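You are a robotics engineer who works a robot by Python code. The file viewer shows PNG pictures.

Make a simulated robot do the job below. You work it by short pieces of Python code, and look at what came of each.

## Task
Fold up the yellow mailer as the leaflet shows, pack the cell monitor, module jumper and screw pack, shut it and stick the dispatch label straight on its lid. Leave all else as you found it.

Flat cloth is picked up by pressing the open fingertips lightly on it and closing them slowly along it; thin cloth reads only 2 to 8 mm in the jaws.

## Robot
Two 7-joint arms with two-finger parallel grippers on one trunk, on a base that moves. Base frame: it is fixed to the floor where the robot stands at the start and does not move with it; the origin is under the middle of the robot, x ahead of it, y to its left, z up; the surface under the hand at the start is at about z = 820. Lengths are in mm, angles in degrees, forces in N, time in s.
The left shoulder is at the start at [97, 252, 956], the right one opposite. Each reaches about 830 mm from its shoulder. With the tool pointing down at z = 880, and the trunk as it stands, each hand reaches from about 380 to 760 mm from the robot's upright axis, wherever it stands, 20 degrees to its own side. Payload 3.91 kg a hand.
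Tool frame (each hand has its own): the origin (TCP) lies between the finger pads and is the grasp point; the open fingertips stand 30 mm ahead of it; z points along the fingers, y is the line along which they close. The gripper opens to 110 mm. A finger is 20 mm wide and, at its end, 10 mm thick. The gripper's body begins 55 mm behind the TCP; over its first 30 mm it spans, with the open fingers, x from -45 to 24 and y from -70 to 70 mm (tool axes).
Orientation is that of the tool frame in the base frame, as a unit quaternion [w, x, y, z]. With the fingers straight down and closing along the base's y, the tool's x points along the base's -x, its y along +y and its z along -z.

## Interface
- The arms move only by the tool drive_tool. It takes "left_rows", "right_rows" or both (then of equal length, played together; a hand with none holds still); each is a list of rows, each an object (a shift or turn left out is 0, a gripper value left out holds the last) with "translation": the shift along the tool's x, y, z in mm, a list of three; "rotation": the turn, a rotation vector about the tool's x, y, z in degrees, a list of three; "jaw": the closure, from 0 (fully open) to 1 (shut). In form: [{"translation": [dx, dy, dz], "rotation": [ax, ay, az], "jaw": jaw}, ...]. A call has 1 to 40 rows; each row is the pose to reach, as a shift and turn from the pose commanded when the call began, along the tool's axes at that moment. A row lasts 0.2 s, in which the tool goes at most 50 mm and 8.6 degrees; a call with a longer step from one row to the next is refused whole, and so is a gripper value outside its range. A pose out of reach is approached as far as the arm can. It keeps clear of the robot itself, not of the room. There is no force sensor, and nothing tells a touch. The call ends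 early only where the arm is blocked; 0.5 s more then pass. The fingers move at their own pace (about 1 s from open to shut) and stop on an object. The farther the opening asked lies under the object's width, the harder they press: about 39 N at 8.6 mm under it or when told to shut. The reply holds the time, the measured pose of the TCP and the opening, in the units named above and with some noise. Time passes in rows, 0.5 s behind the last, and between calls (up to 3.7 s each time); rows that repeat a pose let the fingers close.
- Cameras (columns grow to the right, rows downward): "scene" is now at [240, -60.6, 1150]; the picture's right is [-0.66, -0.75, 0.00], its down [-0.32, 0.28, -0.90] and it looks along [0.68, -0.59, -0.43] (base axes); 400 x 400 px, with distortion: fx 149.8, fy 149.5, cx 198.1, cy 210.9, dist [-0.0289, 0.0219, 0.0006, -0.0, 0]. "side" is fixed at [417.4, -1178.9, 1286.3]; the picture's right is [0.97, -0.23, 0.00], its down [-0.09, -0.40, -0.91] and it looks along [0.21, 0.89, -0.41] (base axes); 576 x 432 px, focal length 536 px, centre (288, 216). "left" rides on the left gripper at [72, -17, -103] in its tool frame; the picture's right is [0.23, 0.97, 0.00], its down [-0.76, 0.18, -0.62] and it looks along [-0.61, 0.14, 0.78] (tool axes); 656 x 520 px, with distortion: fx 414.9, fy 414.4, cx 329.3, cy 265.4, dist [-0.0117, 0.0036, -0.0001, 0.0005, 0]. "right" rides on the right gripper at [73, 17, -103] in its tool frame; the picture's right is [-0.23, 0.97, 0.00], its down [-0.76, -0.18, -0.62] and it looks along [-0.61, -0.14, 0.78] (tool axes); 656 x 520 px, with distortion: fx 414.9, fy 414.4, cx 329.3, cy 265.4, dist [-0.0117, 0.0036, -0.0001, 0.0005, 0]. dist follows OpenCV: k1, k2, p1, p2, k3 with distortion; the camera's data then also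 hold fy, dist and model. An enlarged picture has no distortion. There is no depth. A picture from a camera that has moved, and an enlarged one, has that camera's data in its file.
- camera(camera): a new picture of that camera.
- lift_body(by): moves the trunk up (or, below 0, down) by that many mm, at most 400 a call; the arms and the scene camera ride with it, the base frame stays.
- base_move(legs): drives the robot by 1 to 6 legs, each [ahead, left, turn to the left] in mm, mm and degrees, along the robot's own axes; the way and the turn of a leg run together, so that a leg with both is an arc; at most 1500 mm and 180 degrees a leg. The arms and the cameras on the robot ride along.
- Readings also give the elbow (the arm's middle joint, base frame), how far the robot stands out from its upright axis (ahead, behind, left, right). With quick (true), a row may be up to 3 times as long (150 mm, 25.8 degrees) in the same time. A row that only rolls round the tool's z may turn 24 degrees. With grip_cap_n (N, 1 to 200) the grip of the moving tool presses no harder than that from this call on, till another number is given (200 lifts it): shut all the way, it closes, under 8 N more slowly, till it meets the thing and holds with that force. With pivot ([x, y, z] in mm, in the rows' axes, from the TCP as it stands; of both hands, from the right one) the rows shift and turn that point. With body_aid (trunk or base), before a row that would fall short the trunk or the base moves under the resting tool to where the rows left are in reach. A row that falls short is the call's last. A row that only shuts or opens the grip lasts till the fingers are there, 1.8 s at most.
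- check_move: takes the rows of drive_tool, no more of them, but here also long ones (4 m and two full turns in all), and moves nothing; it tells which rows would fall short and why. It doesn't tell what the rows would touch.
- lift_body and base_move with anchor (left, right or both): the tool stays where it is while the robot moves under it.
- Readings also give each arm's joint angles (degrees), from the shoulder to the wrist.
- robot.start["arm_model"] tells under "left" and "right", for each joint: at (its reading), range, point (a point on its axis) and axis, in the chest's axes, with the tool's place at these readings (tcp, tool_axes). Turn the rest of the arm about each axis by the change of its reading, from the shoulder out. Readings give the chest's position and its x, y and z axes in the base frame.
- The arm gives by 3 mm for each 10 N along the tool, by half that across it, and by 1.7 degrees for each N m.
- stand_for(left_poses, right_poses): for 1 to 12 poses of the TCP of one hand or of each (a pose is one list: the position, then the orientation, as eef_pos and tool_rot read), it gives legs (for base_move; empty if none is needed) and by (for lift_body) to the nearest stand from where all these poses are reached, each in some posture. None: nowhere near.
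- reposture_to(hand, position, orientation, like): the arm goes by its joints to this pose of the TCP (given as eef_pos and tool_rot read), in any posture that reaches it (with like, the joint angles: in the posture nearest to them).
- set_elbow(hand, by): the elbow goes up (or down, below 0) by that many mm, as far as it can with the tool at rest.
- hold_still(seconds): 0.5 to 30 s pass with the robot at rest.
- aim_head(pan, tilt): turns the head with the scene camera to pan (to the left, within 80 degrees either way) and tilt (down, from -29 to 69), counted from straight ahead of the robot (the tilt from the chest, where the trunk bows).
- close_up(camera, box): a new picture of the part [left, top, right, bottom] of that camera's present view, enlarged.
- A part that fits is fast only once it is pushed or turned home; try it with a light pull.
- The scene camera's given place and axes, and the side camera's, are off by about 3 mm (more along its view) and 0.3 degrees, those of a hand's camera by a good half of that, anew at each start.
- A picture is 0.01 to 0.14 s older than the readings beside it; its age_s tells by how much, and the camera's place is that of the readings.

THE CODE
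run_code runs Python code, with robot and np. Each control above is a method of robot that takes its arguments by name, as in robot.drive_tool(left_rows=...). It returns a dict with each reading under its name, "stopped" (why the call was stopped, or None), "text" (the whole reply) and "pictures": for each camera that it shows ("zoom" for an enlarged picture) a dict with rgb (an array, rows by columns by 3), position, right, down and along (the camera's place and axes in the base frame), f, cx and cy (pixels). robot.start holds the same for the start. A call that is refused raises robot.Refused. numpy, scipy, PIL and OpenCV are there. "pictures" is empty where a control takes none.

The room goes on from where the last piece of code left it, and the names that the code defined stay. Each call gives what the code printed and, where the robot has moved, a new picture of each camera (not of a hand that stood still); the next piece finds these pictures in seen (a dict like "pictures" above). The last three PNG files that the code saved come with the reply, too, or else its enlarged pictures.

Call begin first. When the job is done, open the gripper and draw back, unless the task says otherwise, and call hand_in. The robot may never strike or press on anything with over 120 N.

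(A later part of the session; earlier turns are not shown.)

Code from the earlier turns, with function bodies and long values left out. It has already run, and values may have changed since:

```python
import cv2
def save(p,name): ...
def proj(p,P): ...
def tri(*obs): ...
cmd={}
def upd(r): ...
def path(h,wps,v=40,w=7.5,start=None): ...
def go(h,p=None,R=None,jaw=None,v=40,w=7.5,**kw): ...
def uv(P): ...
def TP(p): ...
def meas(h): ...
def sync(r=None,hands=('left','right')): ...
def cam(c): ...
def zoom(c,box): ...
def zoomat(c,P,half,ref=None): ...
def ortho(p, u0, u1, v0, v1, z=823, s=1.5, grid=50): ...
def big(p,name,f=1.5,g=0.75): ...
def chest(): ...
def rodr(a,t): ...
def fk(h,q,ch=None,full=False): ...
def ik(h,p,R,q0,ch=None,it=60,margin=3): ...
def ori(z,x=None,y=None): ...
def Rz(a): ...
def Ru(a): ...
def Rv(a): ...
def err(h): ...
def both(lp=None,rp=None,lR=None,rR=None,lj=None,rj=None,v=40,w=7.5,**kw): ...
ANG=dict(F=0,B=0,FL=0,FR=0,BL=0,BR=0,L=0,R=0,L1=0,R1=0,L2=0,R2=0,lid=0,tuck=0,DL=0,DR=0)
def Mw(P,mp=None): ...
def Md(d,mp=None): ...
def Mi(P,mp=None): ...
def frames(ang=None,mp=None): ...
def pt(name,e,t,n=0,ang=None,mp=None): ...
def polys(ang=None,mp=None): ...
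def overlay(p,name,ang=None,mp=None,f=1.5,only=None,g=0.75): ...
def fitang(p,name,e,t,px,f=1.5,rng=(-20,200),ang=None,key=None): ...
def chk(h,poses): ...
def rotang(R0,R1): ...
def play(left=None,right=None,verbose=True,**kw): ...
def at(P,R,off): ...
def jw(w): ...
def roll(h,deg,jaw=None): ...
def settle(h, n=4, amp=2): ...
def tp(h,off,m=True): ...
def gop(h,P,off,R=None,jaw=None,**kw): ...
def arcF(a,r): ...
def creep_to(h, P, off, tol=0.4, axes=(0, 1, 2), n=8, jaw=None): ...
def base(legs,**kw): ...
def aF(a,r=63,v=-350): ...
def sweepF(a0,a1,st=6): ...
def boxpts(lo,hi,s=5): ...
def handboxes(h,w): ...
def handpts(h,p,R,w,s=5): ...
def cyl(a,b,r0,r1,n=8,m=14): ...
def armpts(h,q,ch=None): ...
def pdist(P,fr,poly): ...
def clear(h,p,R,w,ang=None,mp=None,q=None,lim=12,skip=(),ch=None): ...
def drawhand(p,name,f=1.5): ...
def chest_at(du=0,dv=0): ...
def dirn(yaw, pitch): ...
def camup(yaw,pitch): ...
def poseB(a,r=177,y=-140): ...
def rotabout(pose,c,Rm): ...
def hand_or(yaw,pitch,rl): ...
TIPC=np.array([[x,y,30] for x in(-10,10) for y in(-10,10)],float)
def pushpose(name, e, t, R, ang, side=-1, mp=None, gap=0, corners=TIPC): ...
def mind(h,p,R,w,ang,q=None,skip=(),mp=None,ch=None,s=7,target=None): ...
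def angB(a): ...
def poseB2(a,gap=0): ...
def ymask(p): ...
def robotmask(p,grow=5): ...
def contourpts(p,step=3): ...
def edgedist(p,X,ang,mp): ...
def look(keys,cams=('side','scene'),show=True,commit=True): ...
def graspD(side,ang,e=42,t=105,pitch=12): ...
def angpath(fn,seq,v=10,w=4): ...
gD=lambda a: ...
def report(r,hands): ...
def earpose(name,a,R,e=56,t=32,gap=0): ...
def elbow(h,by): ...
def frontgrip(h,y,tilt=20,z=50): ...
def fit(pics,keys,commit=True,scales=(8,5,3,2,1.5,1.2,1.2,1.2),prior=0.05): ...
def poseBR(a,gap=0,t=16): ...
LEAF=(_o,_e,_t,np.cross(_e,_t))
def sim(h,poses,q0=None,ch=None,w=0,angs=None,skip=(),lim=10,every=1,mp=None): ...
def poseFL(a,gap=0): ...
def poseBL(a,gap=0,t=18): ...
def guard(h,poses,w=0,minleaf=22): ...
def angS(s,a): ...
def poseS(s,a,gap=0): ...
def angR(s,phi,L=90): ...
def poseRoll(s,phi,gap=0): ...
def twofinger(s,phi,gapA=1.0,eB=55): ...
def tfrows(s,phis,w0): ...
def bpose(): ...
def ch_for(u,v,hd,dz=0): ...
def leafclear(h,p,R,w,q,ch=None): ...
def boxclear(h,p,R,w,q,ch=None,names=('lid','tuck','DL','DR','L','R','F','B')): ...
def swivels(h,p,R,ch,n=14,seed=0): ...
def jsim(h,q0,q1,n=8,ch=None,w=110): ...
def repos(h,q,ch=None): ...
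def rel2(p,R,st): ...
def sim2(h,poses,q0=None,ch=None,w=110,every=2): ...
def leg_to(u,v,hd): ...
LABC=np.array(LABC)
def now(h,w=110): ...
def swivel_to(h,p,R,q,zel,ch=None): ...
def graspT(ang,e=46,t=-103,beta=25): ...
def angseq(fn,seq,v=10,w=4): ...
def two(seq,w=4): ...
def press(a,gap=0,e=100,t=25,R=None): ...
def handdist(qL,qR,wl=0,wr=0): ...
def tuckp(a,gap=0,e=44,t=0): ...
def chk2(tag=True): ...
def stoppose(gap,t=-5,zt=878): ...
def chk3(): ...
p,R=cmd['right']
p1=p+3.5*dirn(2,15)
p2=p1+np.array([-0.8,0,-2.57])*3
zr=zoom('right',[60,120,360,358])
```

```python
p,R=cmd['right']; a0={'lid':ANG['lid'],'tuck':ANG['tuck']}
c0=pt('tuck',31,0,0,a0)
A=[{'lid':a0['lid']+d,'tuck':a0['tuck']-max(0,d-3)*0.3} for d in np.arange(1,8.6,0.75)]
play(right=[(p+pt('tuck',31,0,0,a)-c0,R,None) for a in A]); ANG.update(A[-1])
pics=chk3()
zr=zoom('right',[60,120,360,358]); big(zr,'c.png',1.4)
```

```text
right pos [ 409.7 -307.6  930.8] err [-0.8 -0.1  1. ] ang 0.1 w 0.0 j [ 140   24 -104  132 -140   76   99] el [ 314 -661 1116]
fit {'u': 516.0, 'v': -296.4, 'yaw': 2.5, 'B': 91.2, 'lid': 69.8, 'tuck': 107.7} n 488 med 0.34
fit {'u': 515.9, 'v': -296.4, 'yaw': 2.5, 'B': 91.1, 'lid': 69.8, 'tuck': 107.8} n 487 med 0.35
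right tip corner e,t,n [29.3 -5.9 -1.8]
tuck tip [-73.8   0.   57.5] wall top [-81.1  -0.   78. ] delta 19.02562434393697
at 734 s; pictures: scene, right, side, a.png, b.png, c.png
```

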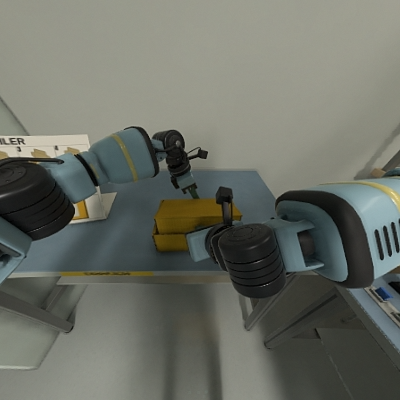

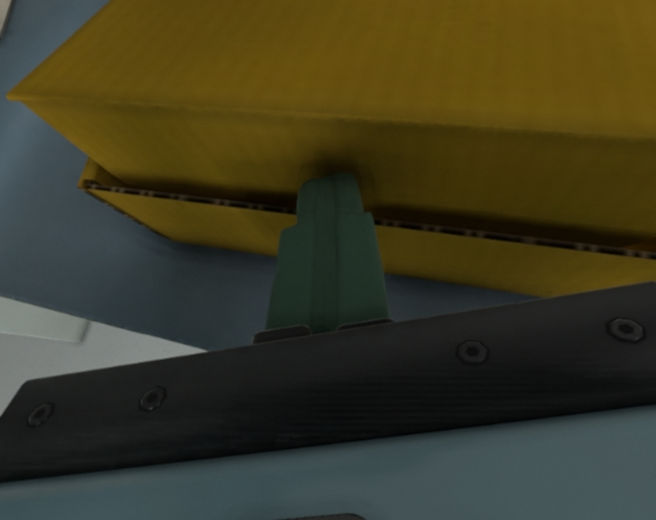

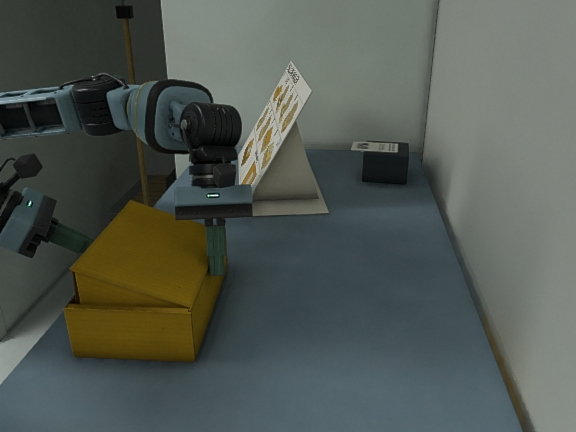

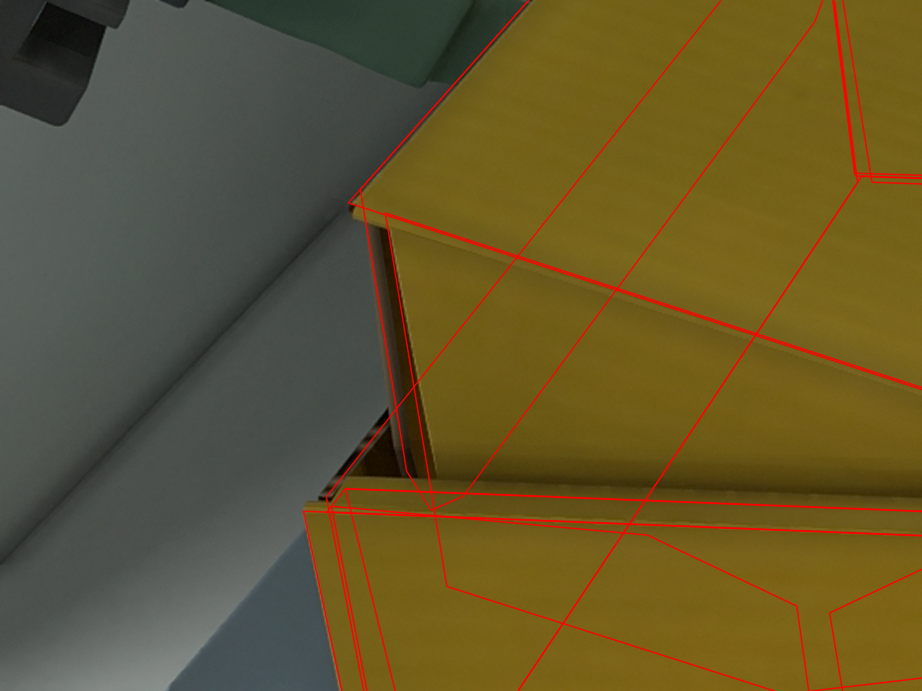

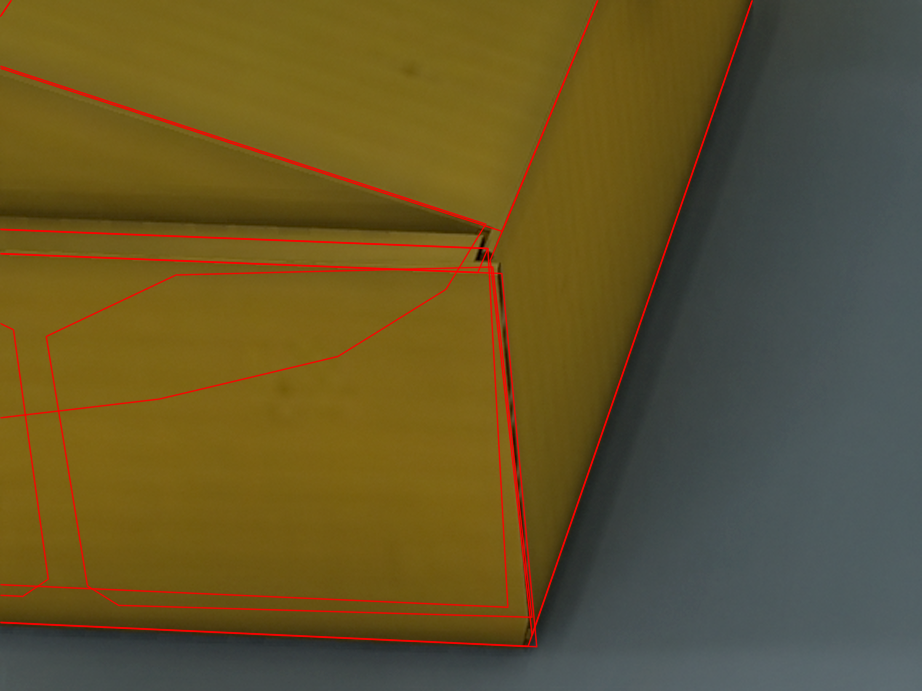

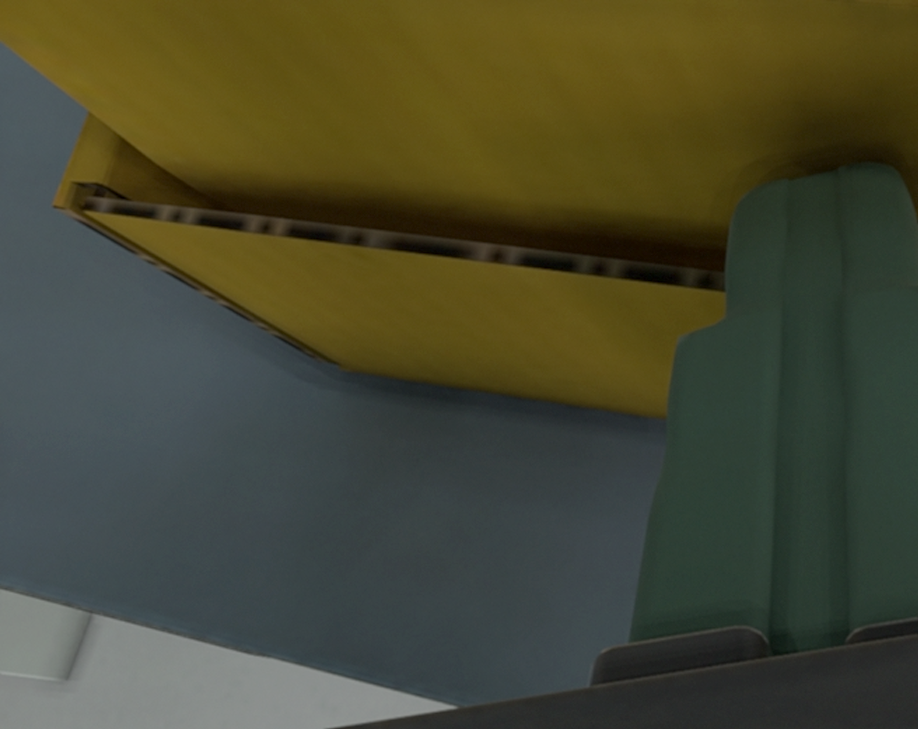

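```python
p,R=cmd['right']
go('right',p+[-7,0,0],R,v=1.5); go('right',p+[-22,0,4],R,v=5)
go('left',cmd['left'][0]+[6,0,0],v=3)
upd(robot.hold_still(seconds=1))
ANG.update(tuck=102,lid=69)
pics=chk3()
```

```text
right pos [ 404.  -308.1  929.5] err [ 0.4 -0.6 -0.3] ang 0.0 w 0.0 j [ 140   24 -103  133 -141   77   99] el [ 314 -662 1114]
right pos [ 387.8 -307.5  933.1] err [-0.7 -0.  -0.7] ang 0.0 w 0.0 j [ 142   24 -103  136 -139   79  102] el [ 314 -658 1118]
left pos [ 609.9 -286.6  911.7] err [ 1.3 -0.7 -0.1] ang 0.2 w 0.2 j [131   7 -94  47 -69  75 -39] el [ 343  -37 1067]
fit {'u': 514.5, 'v': -297.1, 'yaw': 2.3, 'B': 90.9, 'lid': 70.0, 'tuck': 104.5} n 494 med 0.27
fit {'u': 514.5, 'v': -297.1, 'yaw': 2.3, 'B': 91.0, 'lid': 70.0, 'tuck': 104.8} n 493 med 0.28
right tip corner e,t,n [ 28.2  -4.6 -21. ]
tuck tip [-77.4  -0.   57.5] wall top [-81.1  -0.   78. ] delta 18.95882142228905
at 738 s; pictures: scene, right, left, side, a.png, b.png
```

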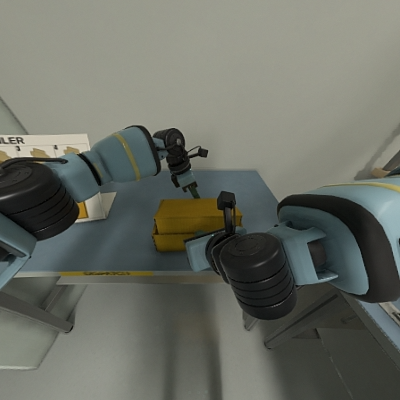

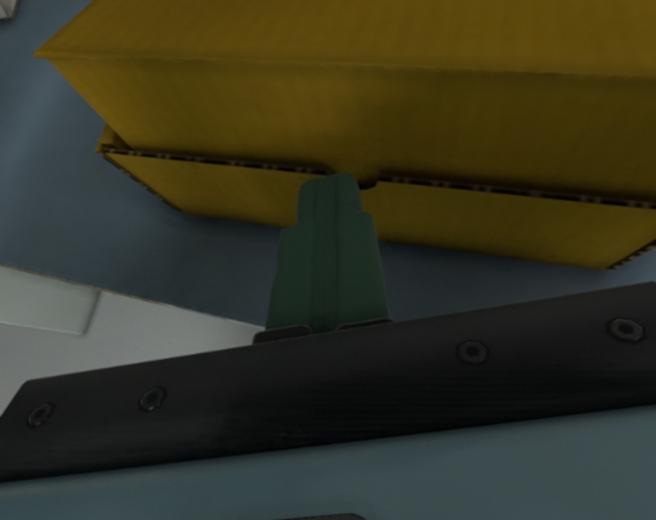

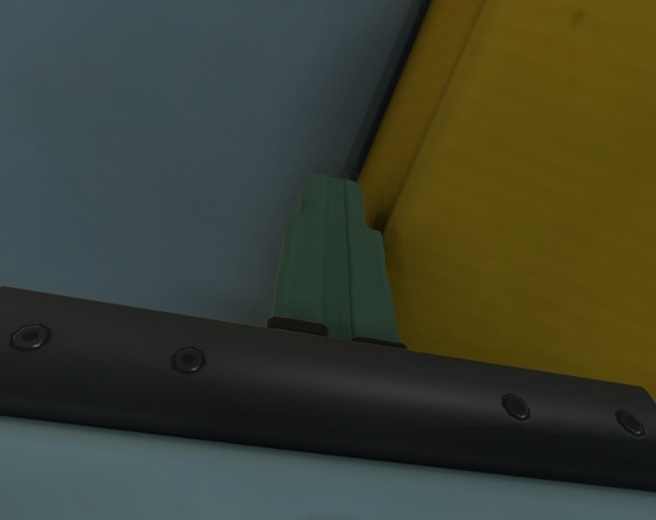

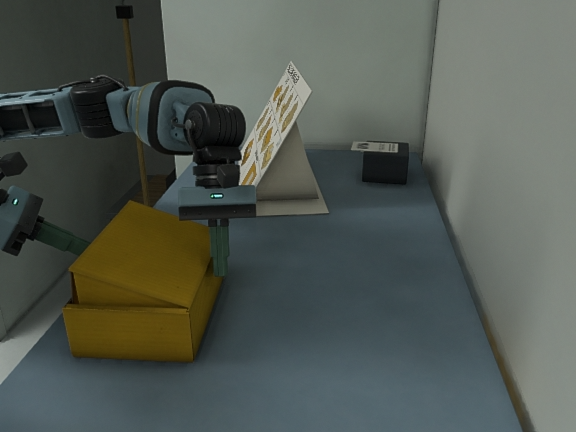

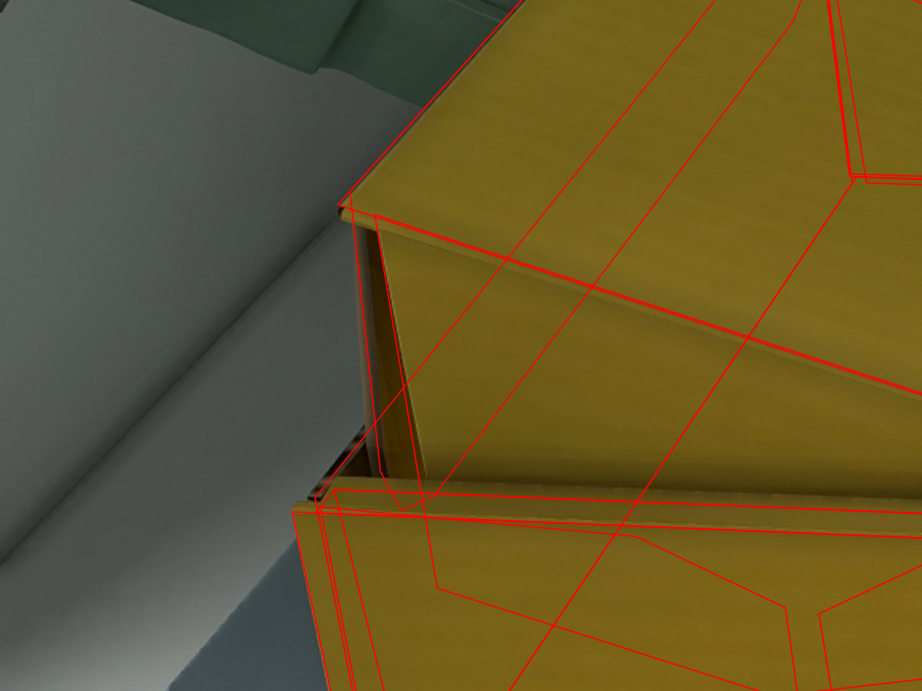

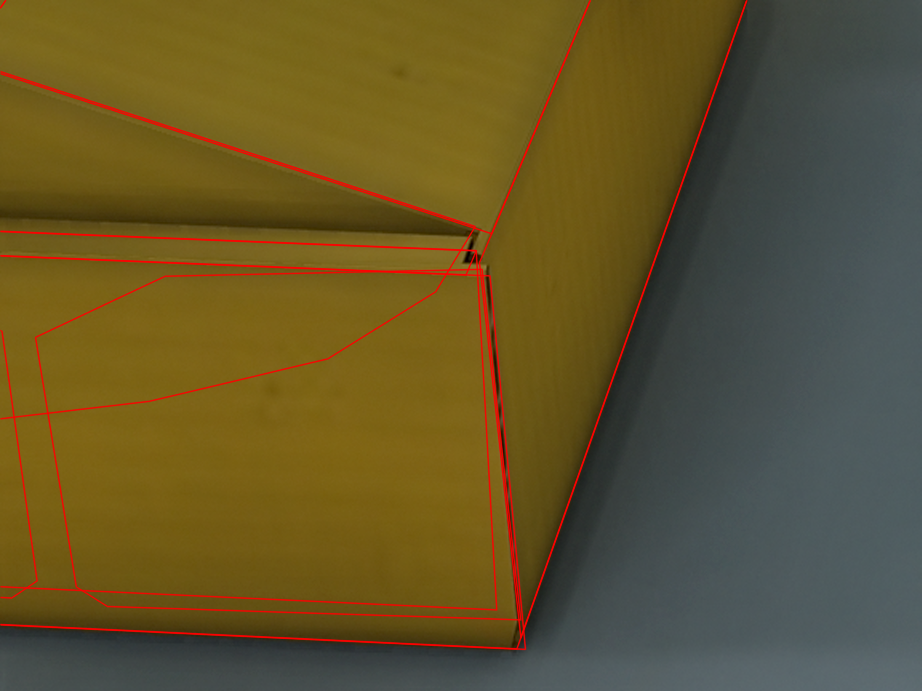

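```python
pL,RL=cmd['left']
pl=path('left',[(pL+[10,0,0],RL),(pL+[5,10,80],RL),(np.array([540,-110,1030.]),camup(-80,45))],v=25); sim('left',pl,w=0,every=3,lim=12); play(left=pl)
RZ=camup(22,55)
def pz(lid,gap=0): return pushpose('lid',138,0,RZ,{'lid':lid},-1,gap=gap),RZ
p,R=cmd['right']
pl=path('right',[(p+[-5,0,60],camup(22,45)),pz(70,25),pz(70,2)],v=20); sim('right',pl,w=0,every=3,lim=12); play(right=pl)
play(right=[pz(x,-1)+(None,) for x in np.arange(71,85.1,1.4)]); ANG.update(lid=85,tuck=95)
pics=chk3()
```

```text
0 [ 619. -286.  912.] e0 [131   4 -94  41 -69  76 -42] el [ 342  -54 1068] ['f+/B 8', 'f+/lid 8'] (215, 'fore')
3 [ 615. -278.  972.] e0 [136   4 -92  39 -67  82 -42] el [ 337  -55 1098] [] (233, 'fore')
6 [ 595. -234. 1001.] e0 [137  17 -89  56 -65  79 -39] el [ 328   23 1106] [] (207, 'fore')
9 [ 568. -172. 1016.] e0 [136  33 -85  72 -61  75 -39] el [ 300  108 1093] [] (176, 'body')
12 [ 540. -110. 1030.] e0 [133  46 -80  80 -56  74 -44] el [ 261  170 1074] [] (141, 'body')
left pos [ 540.  -109.2 1028.9] err [ 0.   0.8 -1.1] ang 0.3 w 0.2 j [133  46 -81  81 -56  73 -44] el [ 260  169 1073]
0 [ 387. -308.  949.] e0 [ 144   24 -100  134 -132   78   99] el [ 308 -659 1133] [] 
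3 [ 384. -308.  994.] e0 [ 150   25  -94  129 -113   76   89] el [ 293 -662 1166] [] 
6 [ 441. -306. 1000.] e0 [ 149   23  -94  114 -103   73   73] el [ 299 -656 1159] [] 
9 [ 452. -305.  980.] e0 [ 147   22  -96  111 -102   72   71] el [ 305 -651 1149] ['f+/lid 3', 'f-/lid 2', 'f-/tuck 10'] 
right pos [ 453.2 -304.6  979. ] err [ 0.9  0.8 -0.8] ang 0.2 w 0.0 j [ 146   22  -96  111 -103   72   71] el [ 306 -651 1144]
right pos [ 441.9 -304.7  938.6] err [ 0.3  1.1 -1.1] ang 0.2 w 0.0 j [ 142   23  -98  115 -109   71   76] el [ 312 -651 1127]
fit {'u': 514.5, 'v': -296.8, 'yaw': 2.3, 'B': 91.1, 'lid': 85.1, 'tuck': 98.5} n 547 med 0.29
fit {'u': 514.5, 'v': -296.8, 'yaw': 2.3, 'B': 91.0, 'lid': 85.1, 'tuck': 100.2} n 547 med 0.29
right tip corner e,t,n [-6.6 -5.9 36. ]
tuck tip [-72.5   0.   16.2] wall top [-81.1  -0.   78. ] delta 3.844526076709826
at 746 s; pictures: scene, right, left, side, a.png, b.png
```

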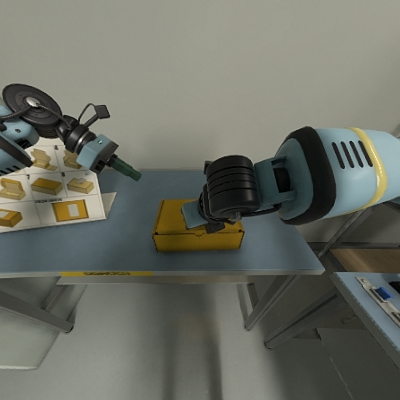

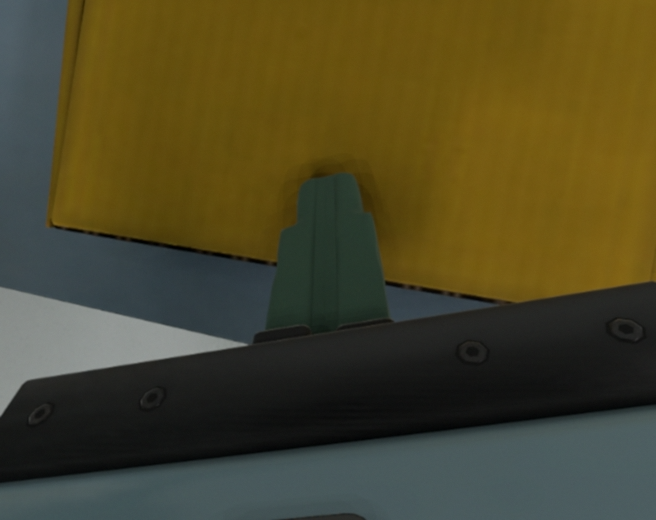

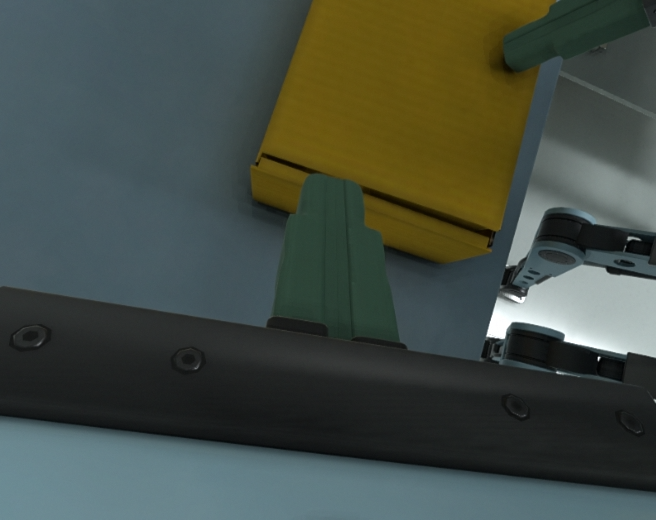

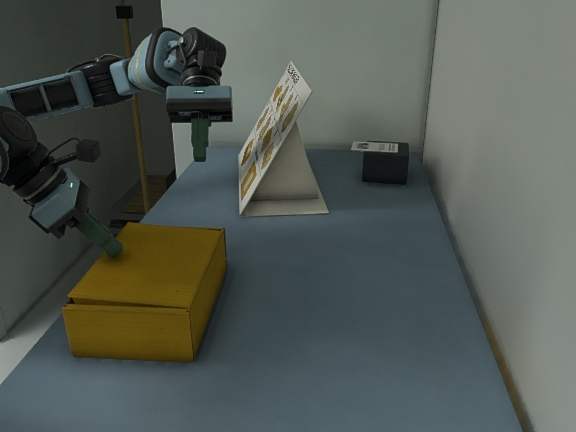

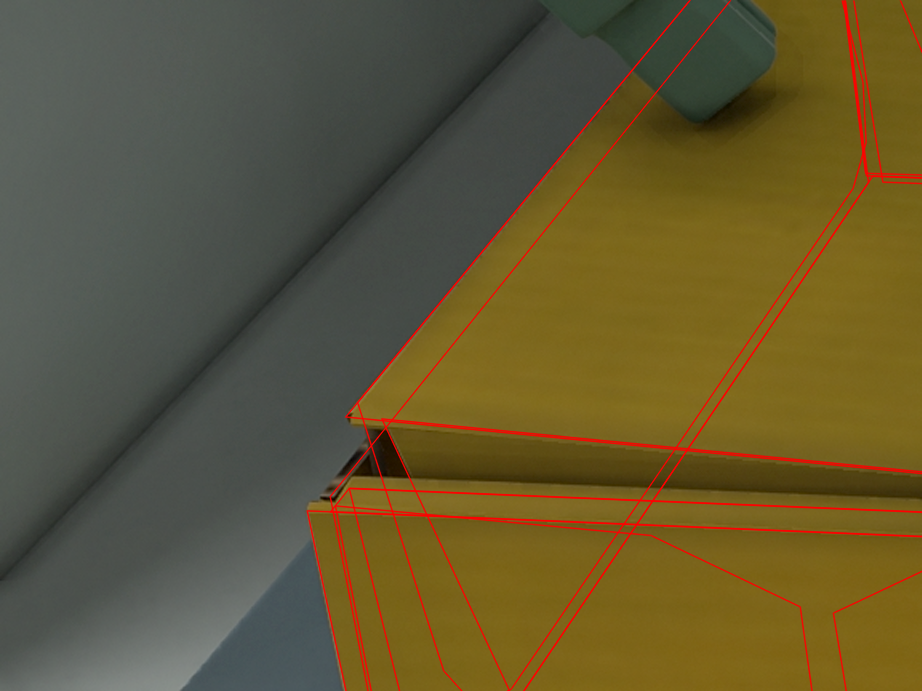

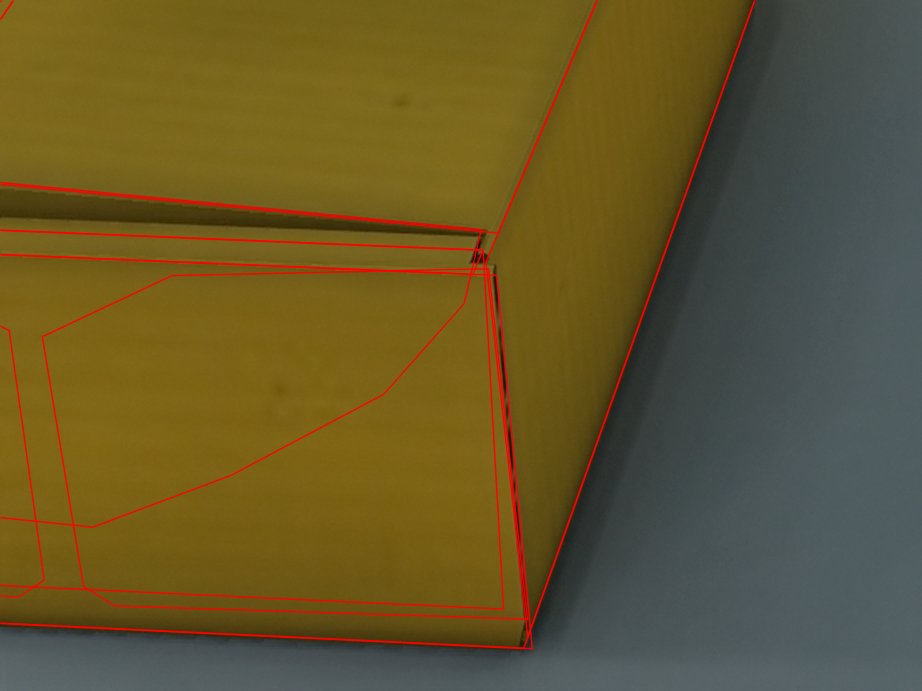

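```python
p,R=cmd['right']
go('right',p+[-0.5,0,-12],R,v=2)
ANG.update(lid=89.3,tuck=90)
pics=[zoomat('side',Mw([0,0,90]),200),zoomat('side',Mw([-60,-110,80]),50),zoomat('scene',Mw([0,0,90]),125)]
fit(pics,['u','v','yaw','lid']); print('delta',180-ANG['B']-ANG['lid']); big(pics[1],'a.png',1.6)
```

```text
right pos [ 440.9 -304.2  926.9] err [-0.2  1.6 -0.8] ang 0.2 w 0.0 j [ 141   22  -99  116 -111   71   77] el [ 316 -651 1120]
fit {'u': 514.0, 'v': -295.6, 'yaw': 2.3, 'lid': 90.2} n 384 med 0.46
delta -1.2253928816407296
at 748 s; pictures: scene, right, side, a.png
```

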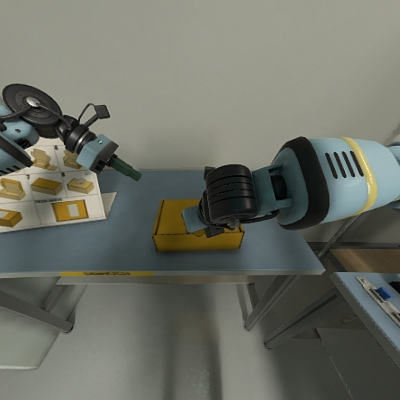

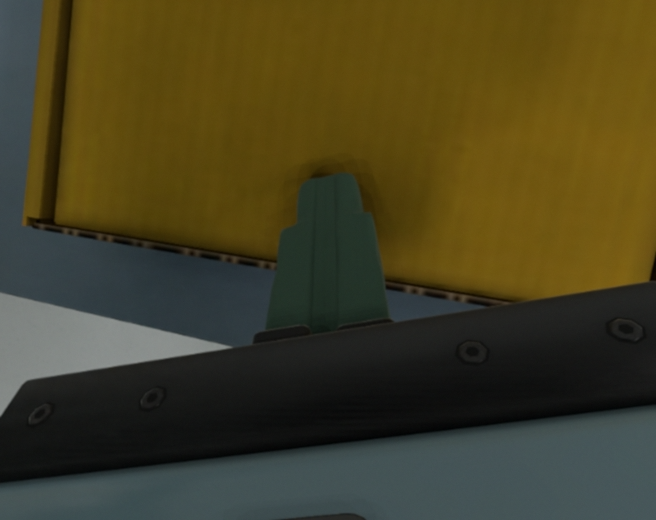

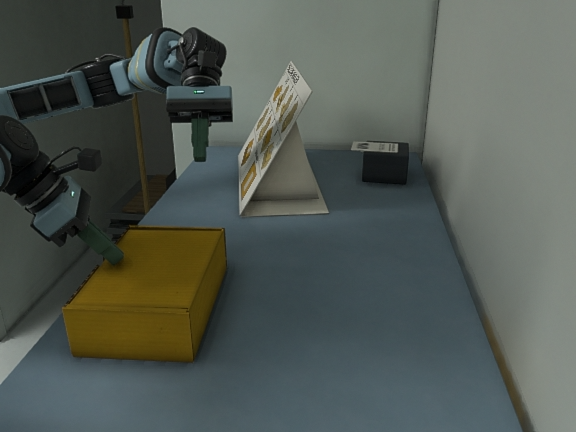

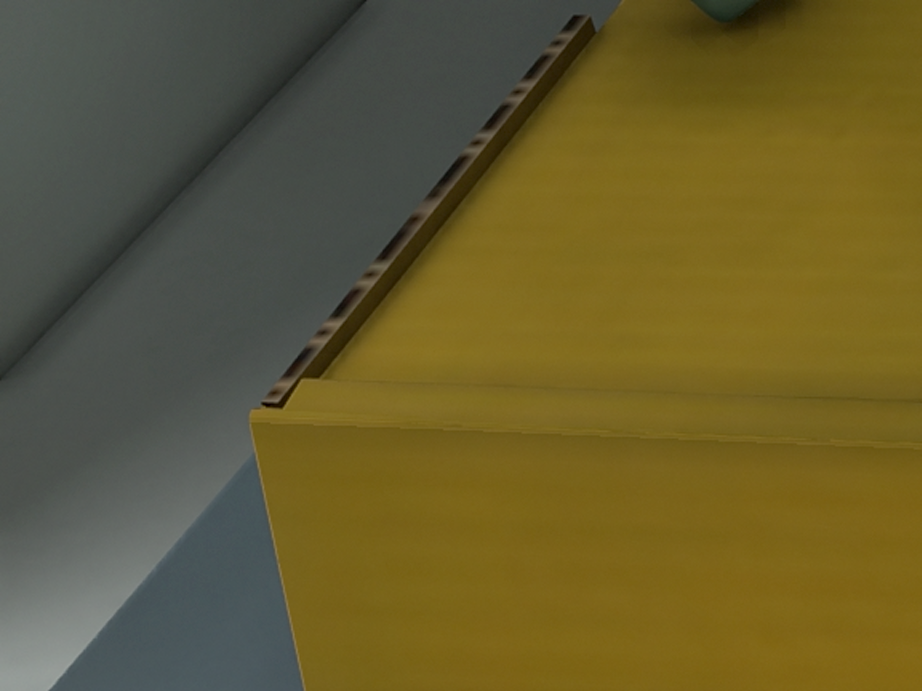

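```python
p,R=cmd['right']
go('right',p+[0,0,12],R,v=3); go('right',[420,-480,1040],camup(50,55),v=30)
upd(robot.hold_still(seconds=4))
pics=[zoomat('side',Mw([0,0,90]),200),zoomat('side',Mw([-60,-110,80]),50),zoomat('scene',Mw([0,0,60]),70)]
fit(pics,['u','v','yaw','lid']); print('delta',180-ANG['B']-ANG['lid']); big(pics[1],'a.png',1.6); big(pics[2],'b.png',2.2)
```

```text
right pos [ 441.2 -306.6  938.5] err [ 0.1 -0.7 -1.2] ang 0.1 w 0.0 j [ 143   23  -98  115 -108   71   76] el [ 312 -653 1125]
right pos [ 421.2 -481.5 1037.8] err [ 1.2 -1.5 -2.2] ang 0.3 w 0.0 j [147  58 -88 119 -76  69  14] el [ 194 -819 1112]
fit {'u': 513.9, 'v': -295.5, 'yaw': 2.2, 'lid': 90.3} n 505 med 0.47
delta -1.351686861831297
at 755 s; pictures: scene, right, side, a.png, b.png
```

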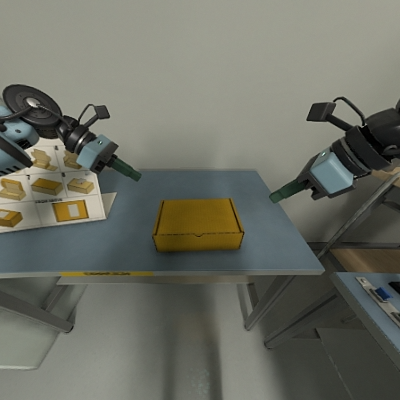

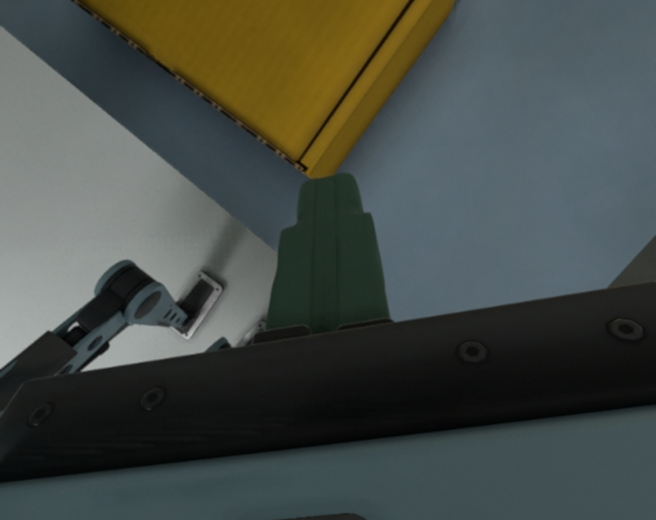

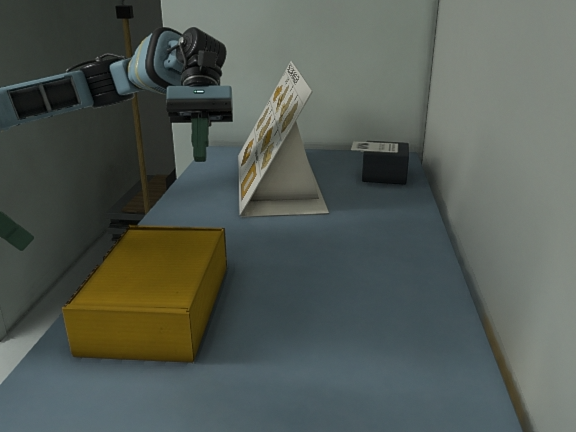

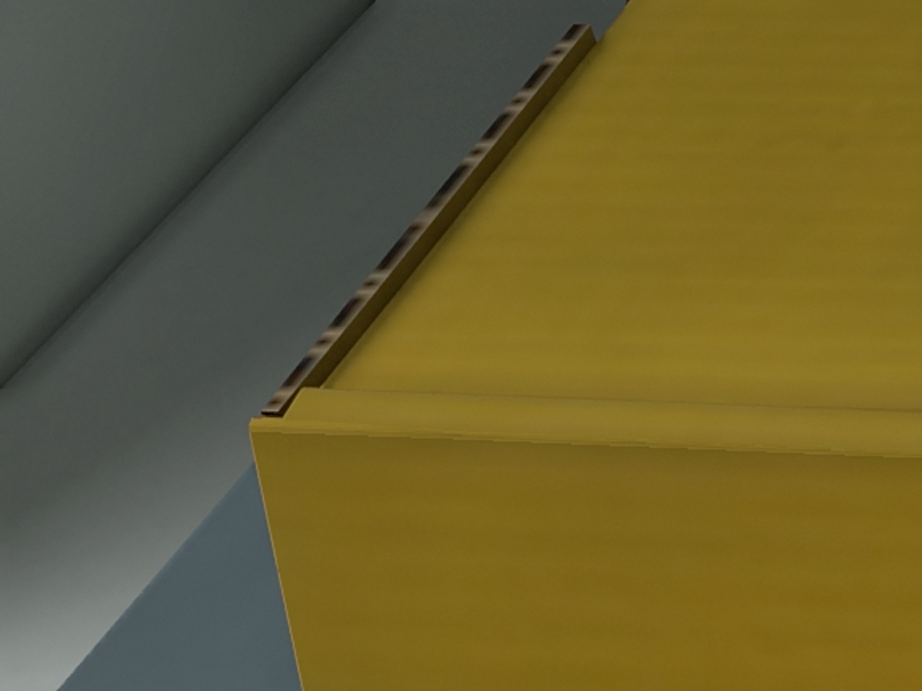

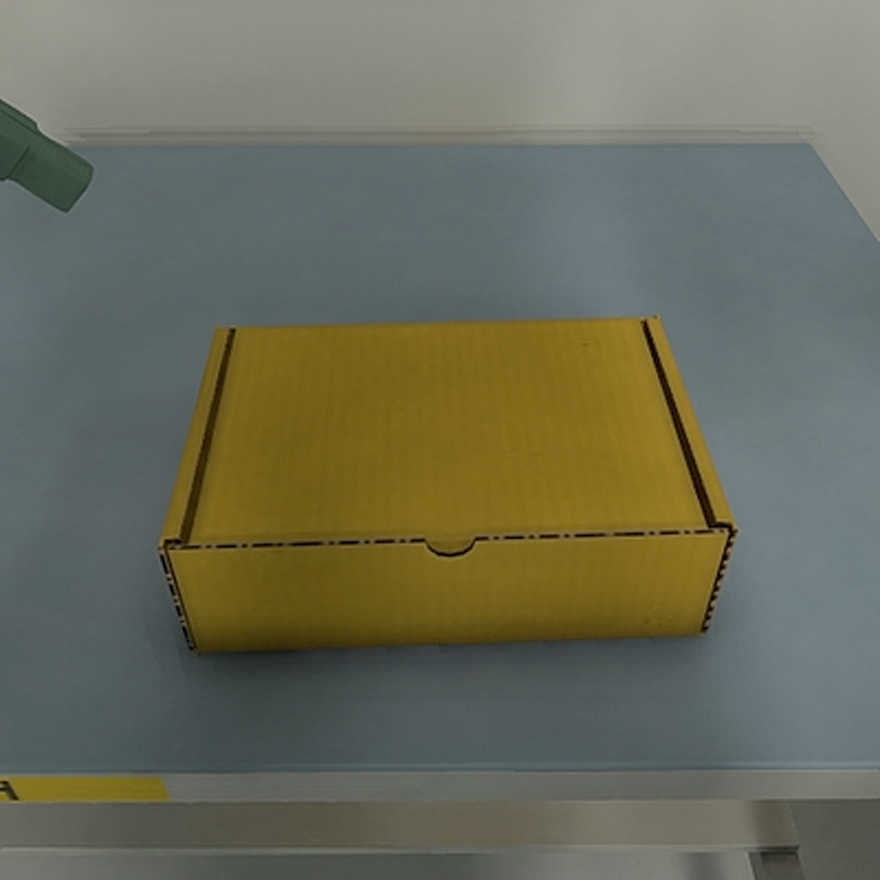

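```python
r=upd(robot.lift_body(by=100)); upd(robot.hold_still(seconds=0.5)); sync()
base([leg_to(-40,-100,0)])
o,e,t,n=LEAF
C=o+e*90+t*170; print(C, n)
Rv_=camup(11,-5); look_dir=Rv_@np.array([-0.61,0.14,0.78]); camp=C-look_dir*330; pT=camp-Rv_@np.array([72,-17,-103]); print(pT,look_dir)
pl=path('left',[(pT,Rv_,0)]); sim2('left',pl,every=4)
```

```text
base None [ -40.9 -105.     0. ] -19.8 []
[582.  225.3 898.5] [-0.9 -0.2  0.5]
[ 414.4  222.5 1013.8] [ 0.8  0.  -0.5]
0 [ 563.   96. 1122.] e0 [109  45 -56  86 -73  76 -35] el [ 279  369 1110] (75, 'f-') (299, 'f+', 'L')
4 [ 518.  135. 1088.] e0 [ 95  67 -55 118 -97  44  -4] el [ 174  448 1089] (96, 'f-') (291, 'f+', 'L')
8 [ 472.  174. 1055.] e0 [  55   75  -30  139 -161   42   52] el [  98  467 1052] (125, 'f-') (303, 'f+', 'L')
9 [ 460.  183. 1047.] e4 [  33   54   -5  141 -161   50   33] el [ 78 416 935] (133, 'f-') (310, 'f+', 'L')
10 [ 449.  193. 1039.] e15 [  28   30    5  141 -161   51   11] el [ 60 320 845] (142, 'f-') (318, 'f+', 'L')
11 [ 437.  203. 1030.] e22 [  25    9   12  141 -161   49   -8] el [ 45 208 802] (150, 'f-') (324, 'f+', 'L')
12 [ 426.  213. 1022.] e25 [  23   -6   16  141 -161   42  -21] el [ 31 122 797] (159, 'f-') (330, 'f+', 'L')
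13 [ 414.  222. 1014.] e23 [  20  -16   18  141 -161   34  -28] el [ 17  65 807] (168, 'f-') (333, 'f+', 'L')
at 761 s; pictures: scene, right, left, side
```

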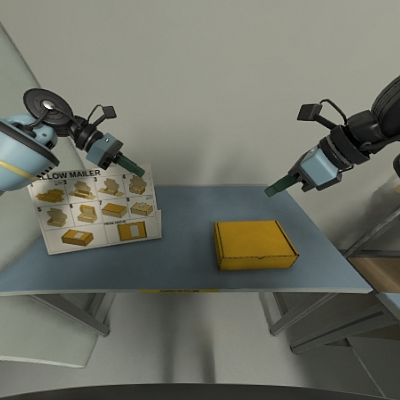

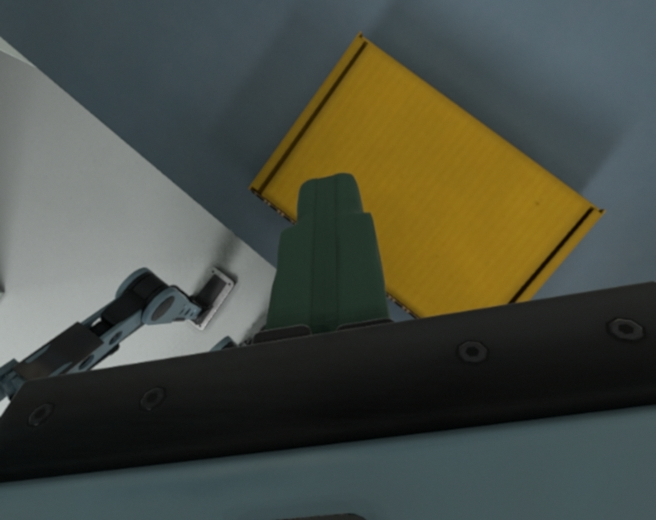

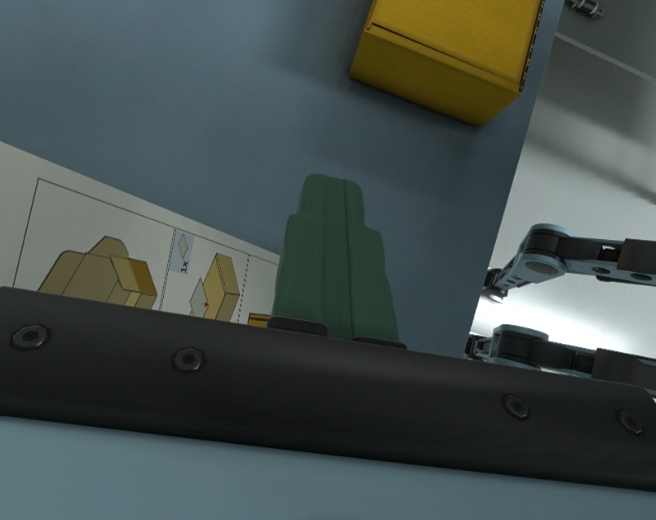

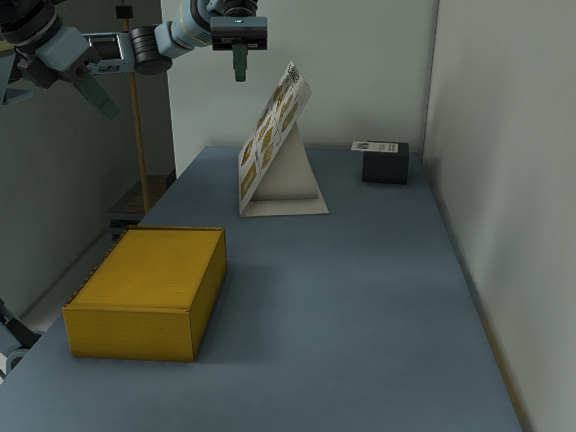

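```python
def rect(p,o,ex,ey,x0,x1,y0,y1,s):
    xs,ys=np.meshgrid(np.arange(x0,x1,1/s),np.arange(y1,y0,-1/s)); P=o+xs.reshape(-1,1)*ex+ys.reshape(-1,1)*ey
    px=proj(p,P); im=cv2.remap(p['rgb'],px[:,0].reshape(xs.shape).astype(np.float32),px[:,1].reshape(xs.shape).astype(np.float32),cv2.INTER_CUBIC)
    return np.clip(255*(im/255.)**0.7,0,255).astype(np.uint8)
zs=zoomat('scene',o+e*85+t*110,36); save(rect(zs,o,-t,e,-230,0,0,185,4.5),'a.png')
zs2=zoomat('scene',o+e*85+t*320,40); save(rect(zs2,o,-t,e,-435,-200,0,185,4),'b.png')
```

```text
at 761 s; pictures: a.png, b.png
```

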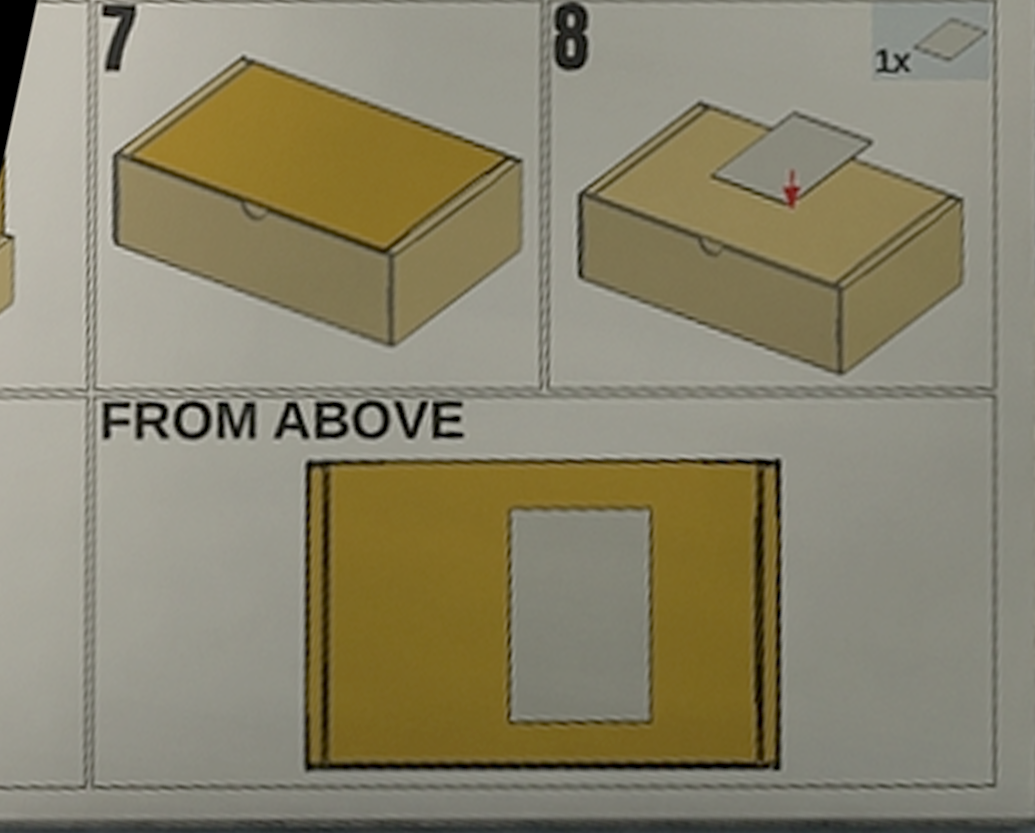

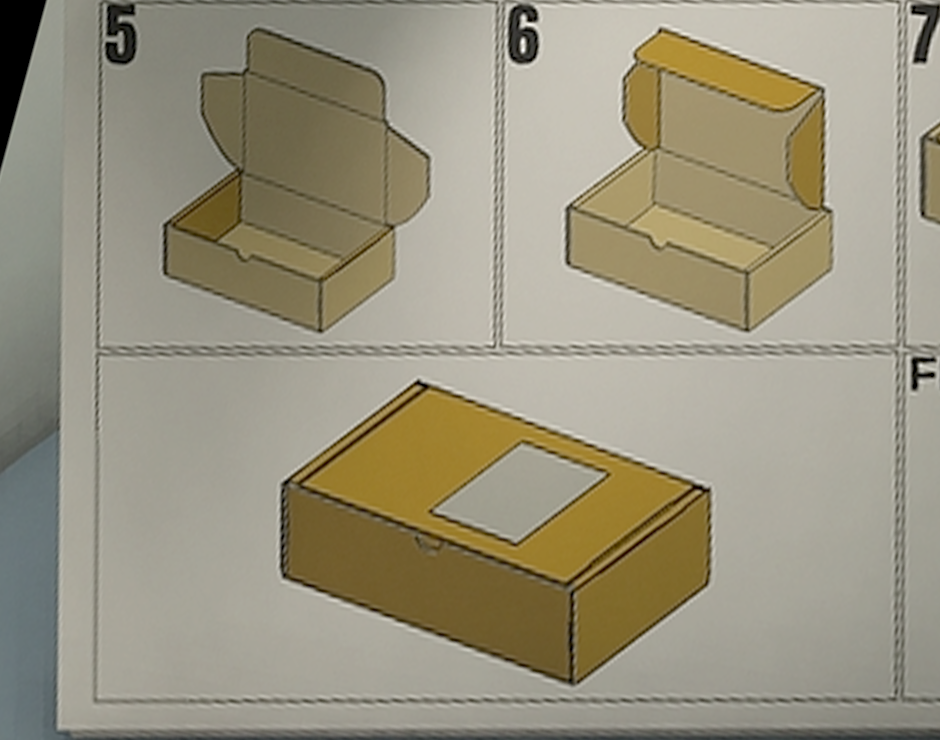

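```python
ANG.update(B=91,lid=90.2,tuck=90,DL=89,DR=89)
LA=LABC[3]-LABC[0]+LABC[2]-LABC[1]; LA[2]=0; LA/=np.linalg.norm(LA); LW=np.cross([0,0,1],LA); print(LA*100,LW*100,np.degrees(np.arctan2(LA[1],LA[0])))
L0=LABC[0].copy(); L0[2]=893
def labgrasp(yaw=85,pitch=2,deep=26,inn=8):
    R=ori(dirn(yaw,pitch),x=[1,0,0]); tipc=L0+inn*LA+deep*LW; return at(tipc,R,[0,0,30]),R
def tabclear(h,p,R,w,q,ch=None):
    G=handpts(h,p,R,w,10); G.update(armpts(h,q,ch))
    return min((round(float(P[P[:,0]>366][:,2].min()-820)),k) for k,P in G.items() if (P[:,0]>366).any())
pG,RG=labgrasp(); print(pG)
for dz in(0,):
  for st in[(215,60,35),(215,0,45),(215,100,45),(200,0,60),(200,100,60),(200,-100,60),(190,0,75)]:
    ch=ch_for(*st,dz); out=[]
    for q in swivels('right',pG,RG,ch,8):
        a=leafclear('right',pG,RG,30,q,ch); b=tabclear('right',pG,RG,30,q,ch); out.append((min(a[0],b[0]+10),a,b,np.round(q).astype(int).tolist(),np.round(fk('right',q,ch,True)[2][3]).tolist()))
    out.sort(key=lambda x:-x[0]); print(st,len(out)); [print('   ',x) for x in out[:2]]
print(chest())
```

```text
[99.6 -9.3  0. ] [ 9.3 99.6 -0. ] -5.3621578719151515
[809.  322.4 894. ]
(215, 60, 35) 6
    (6, (6, 'fore'), (4, 'elbow'), [58, 32, -38, 88, -68, 21, 21], [647.0, -139.0, 893.0])
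    (6, (6, 'fore'), (3, 'elbow'), [58, 32, -38, 88, -68, 21, 21], [647.0, -139.0, 892.0])
(215, 0, 45) 6
    (12, (12, 'fore'), (12, 'fore'), [56, 39, -38, 90, -67, 12, 24], [685.0, -156.0, 905.0])
    (9, (9, 'fore'), (6, 'elbow'), [54, 36, -33, 90, -74, 15, 28], [676.0, -153.0, 895.0])
(215, 100, 45) 6
    (4, (4, 'j6'), (16, 'body'), [55, 61, -51, 102, 31, 12, -61], [711.0, -154.0, 980.0])
    (3, (3, 'j6'), (16, 'body'), [68, 65, -68, 102, -124, -17, 98], [728.0, -148.0, 1011.0])
(200, 0, 60) 6
    (11, (11, 'j6'), (16, 'body'), [31, 53, -14, 100, -43, 9, 5], [697.0, -159.0, 926.0])
    (5, (5, 'j6'), (16, 'body'), [37, 62, -28, 100, 42, 8, -73], [727.0, -161.0, 969.0])
(200, 100, 60) 5
    (2, (2, 'j6'), (16, 'body'), [4, 55, 9, 108, 157, -15, 166], [666.0, -144.0, 948.0])
    (1, (1, 'j6'), (16, 'body'), [62, 87, -76, 108, 76, 36, -93], [753.0, -102.0, 1097.0])
(200, -100, 60) 6
    (14, (14, 'fore'), (16, 'body'), [53, 45, -31, 86, -60, 7, 20], [709.0, -163.0, 918.0])
    (14, (14, 'fore'), (10, 'fore'), [50, 40, -23, 86, -77, 12, 31], [692.0, -159.0, 900.0])
(190, 0, 75) 5
    (3, (3, 'j6'), (16, 'body'), [-5, 49, 24, 106, 154, -13, 169], [678.0, -151.0, 941.0])
    (1, (1, 'j6'), (16, 'body'), [-26, 74, 20, 106, -108, -27, 87], [748.0, -128.0, 1059.0])
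(array([   9.8, -102.2, 1139.7]), array([[ 0.9,  0. ,  0.5],
       [-0. ,  1. , -0. ],
       [-0.5,  0. ,  0.9]]))
at 761 s; pictures: none, as the robot has not moved
```

```python
zf=zoom('side',[225,55,425,225]); big(zf,'a.png',1.8)
o,e,t,n=LEAF; print(o,e*100,t*100)
```

```text
[572.  50. 820.] [48.   9.6 87.2] [-19.5  98.1   0. ]
at 761 s; pictures: a.png
```

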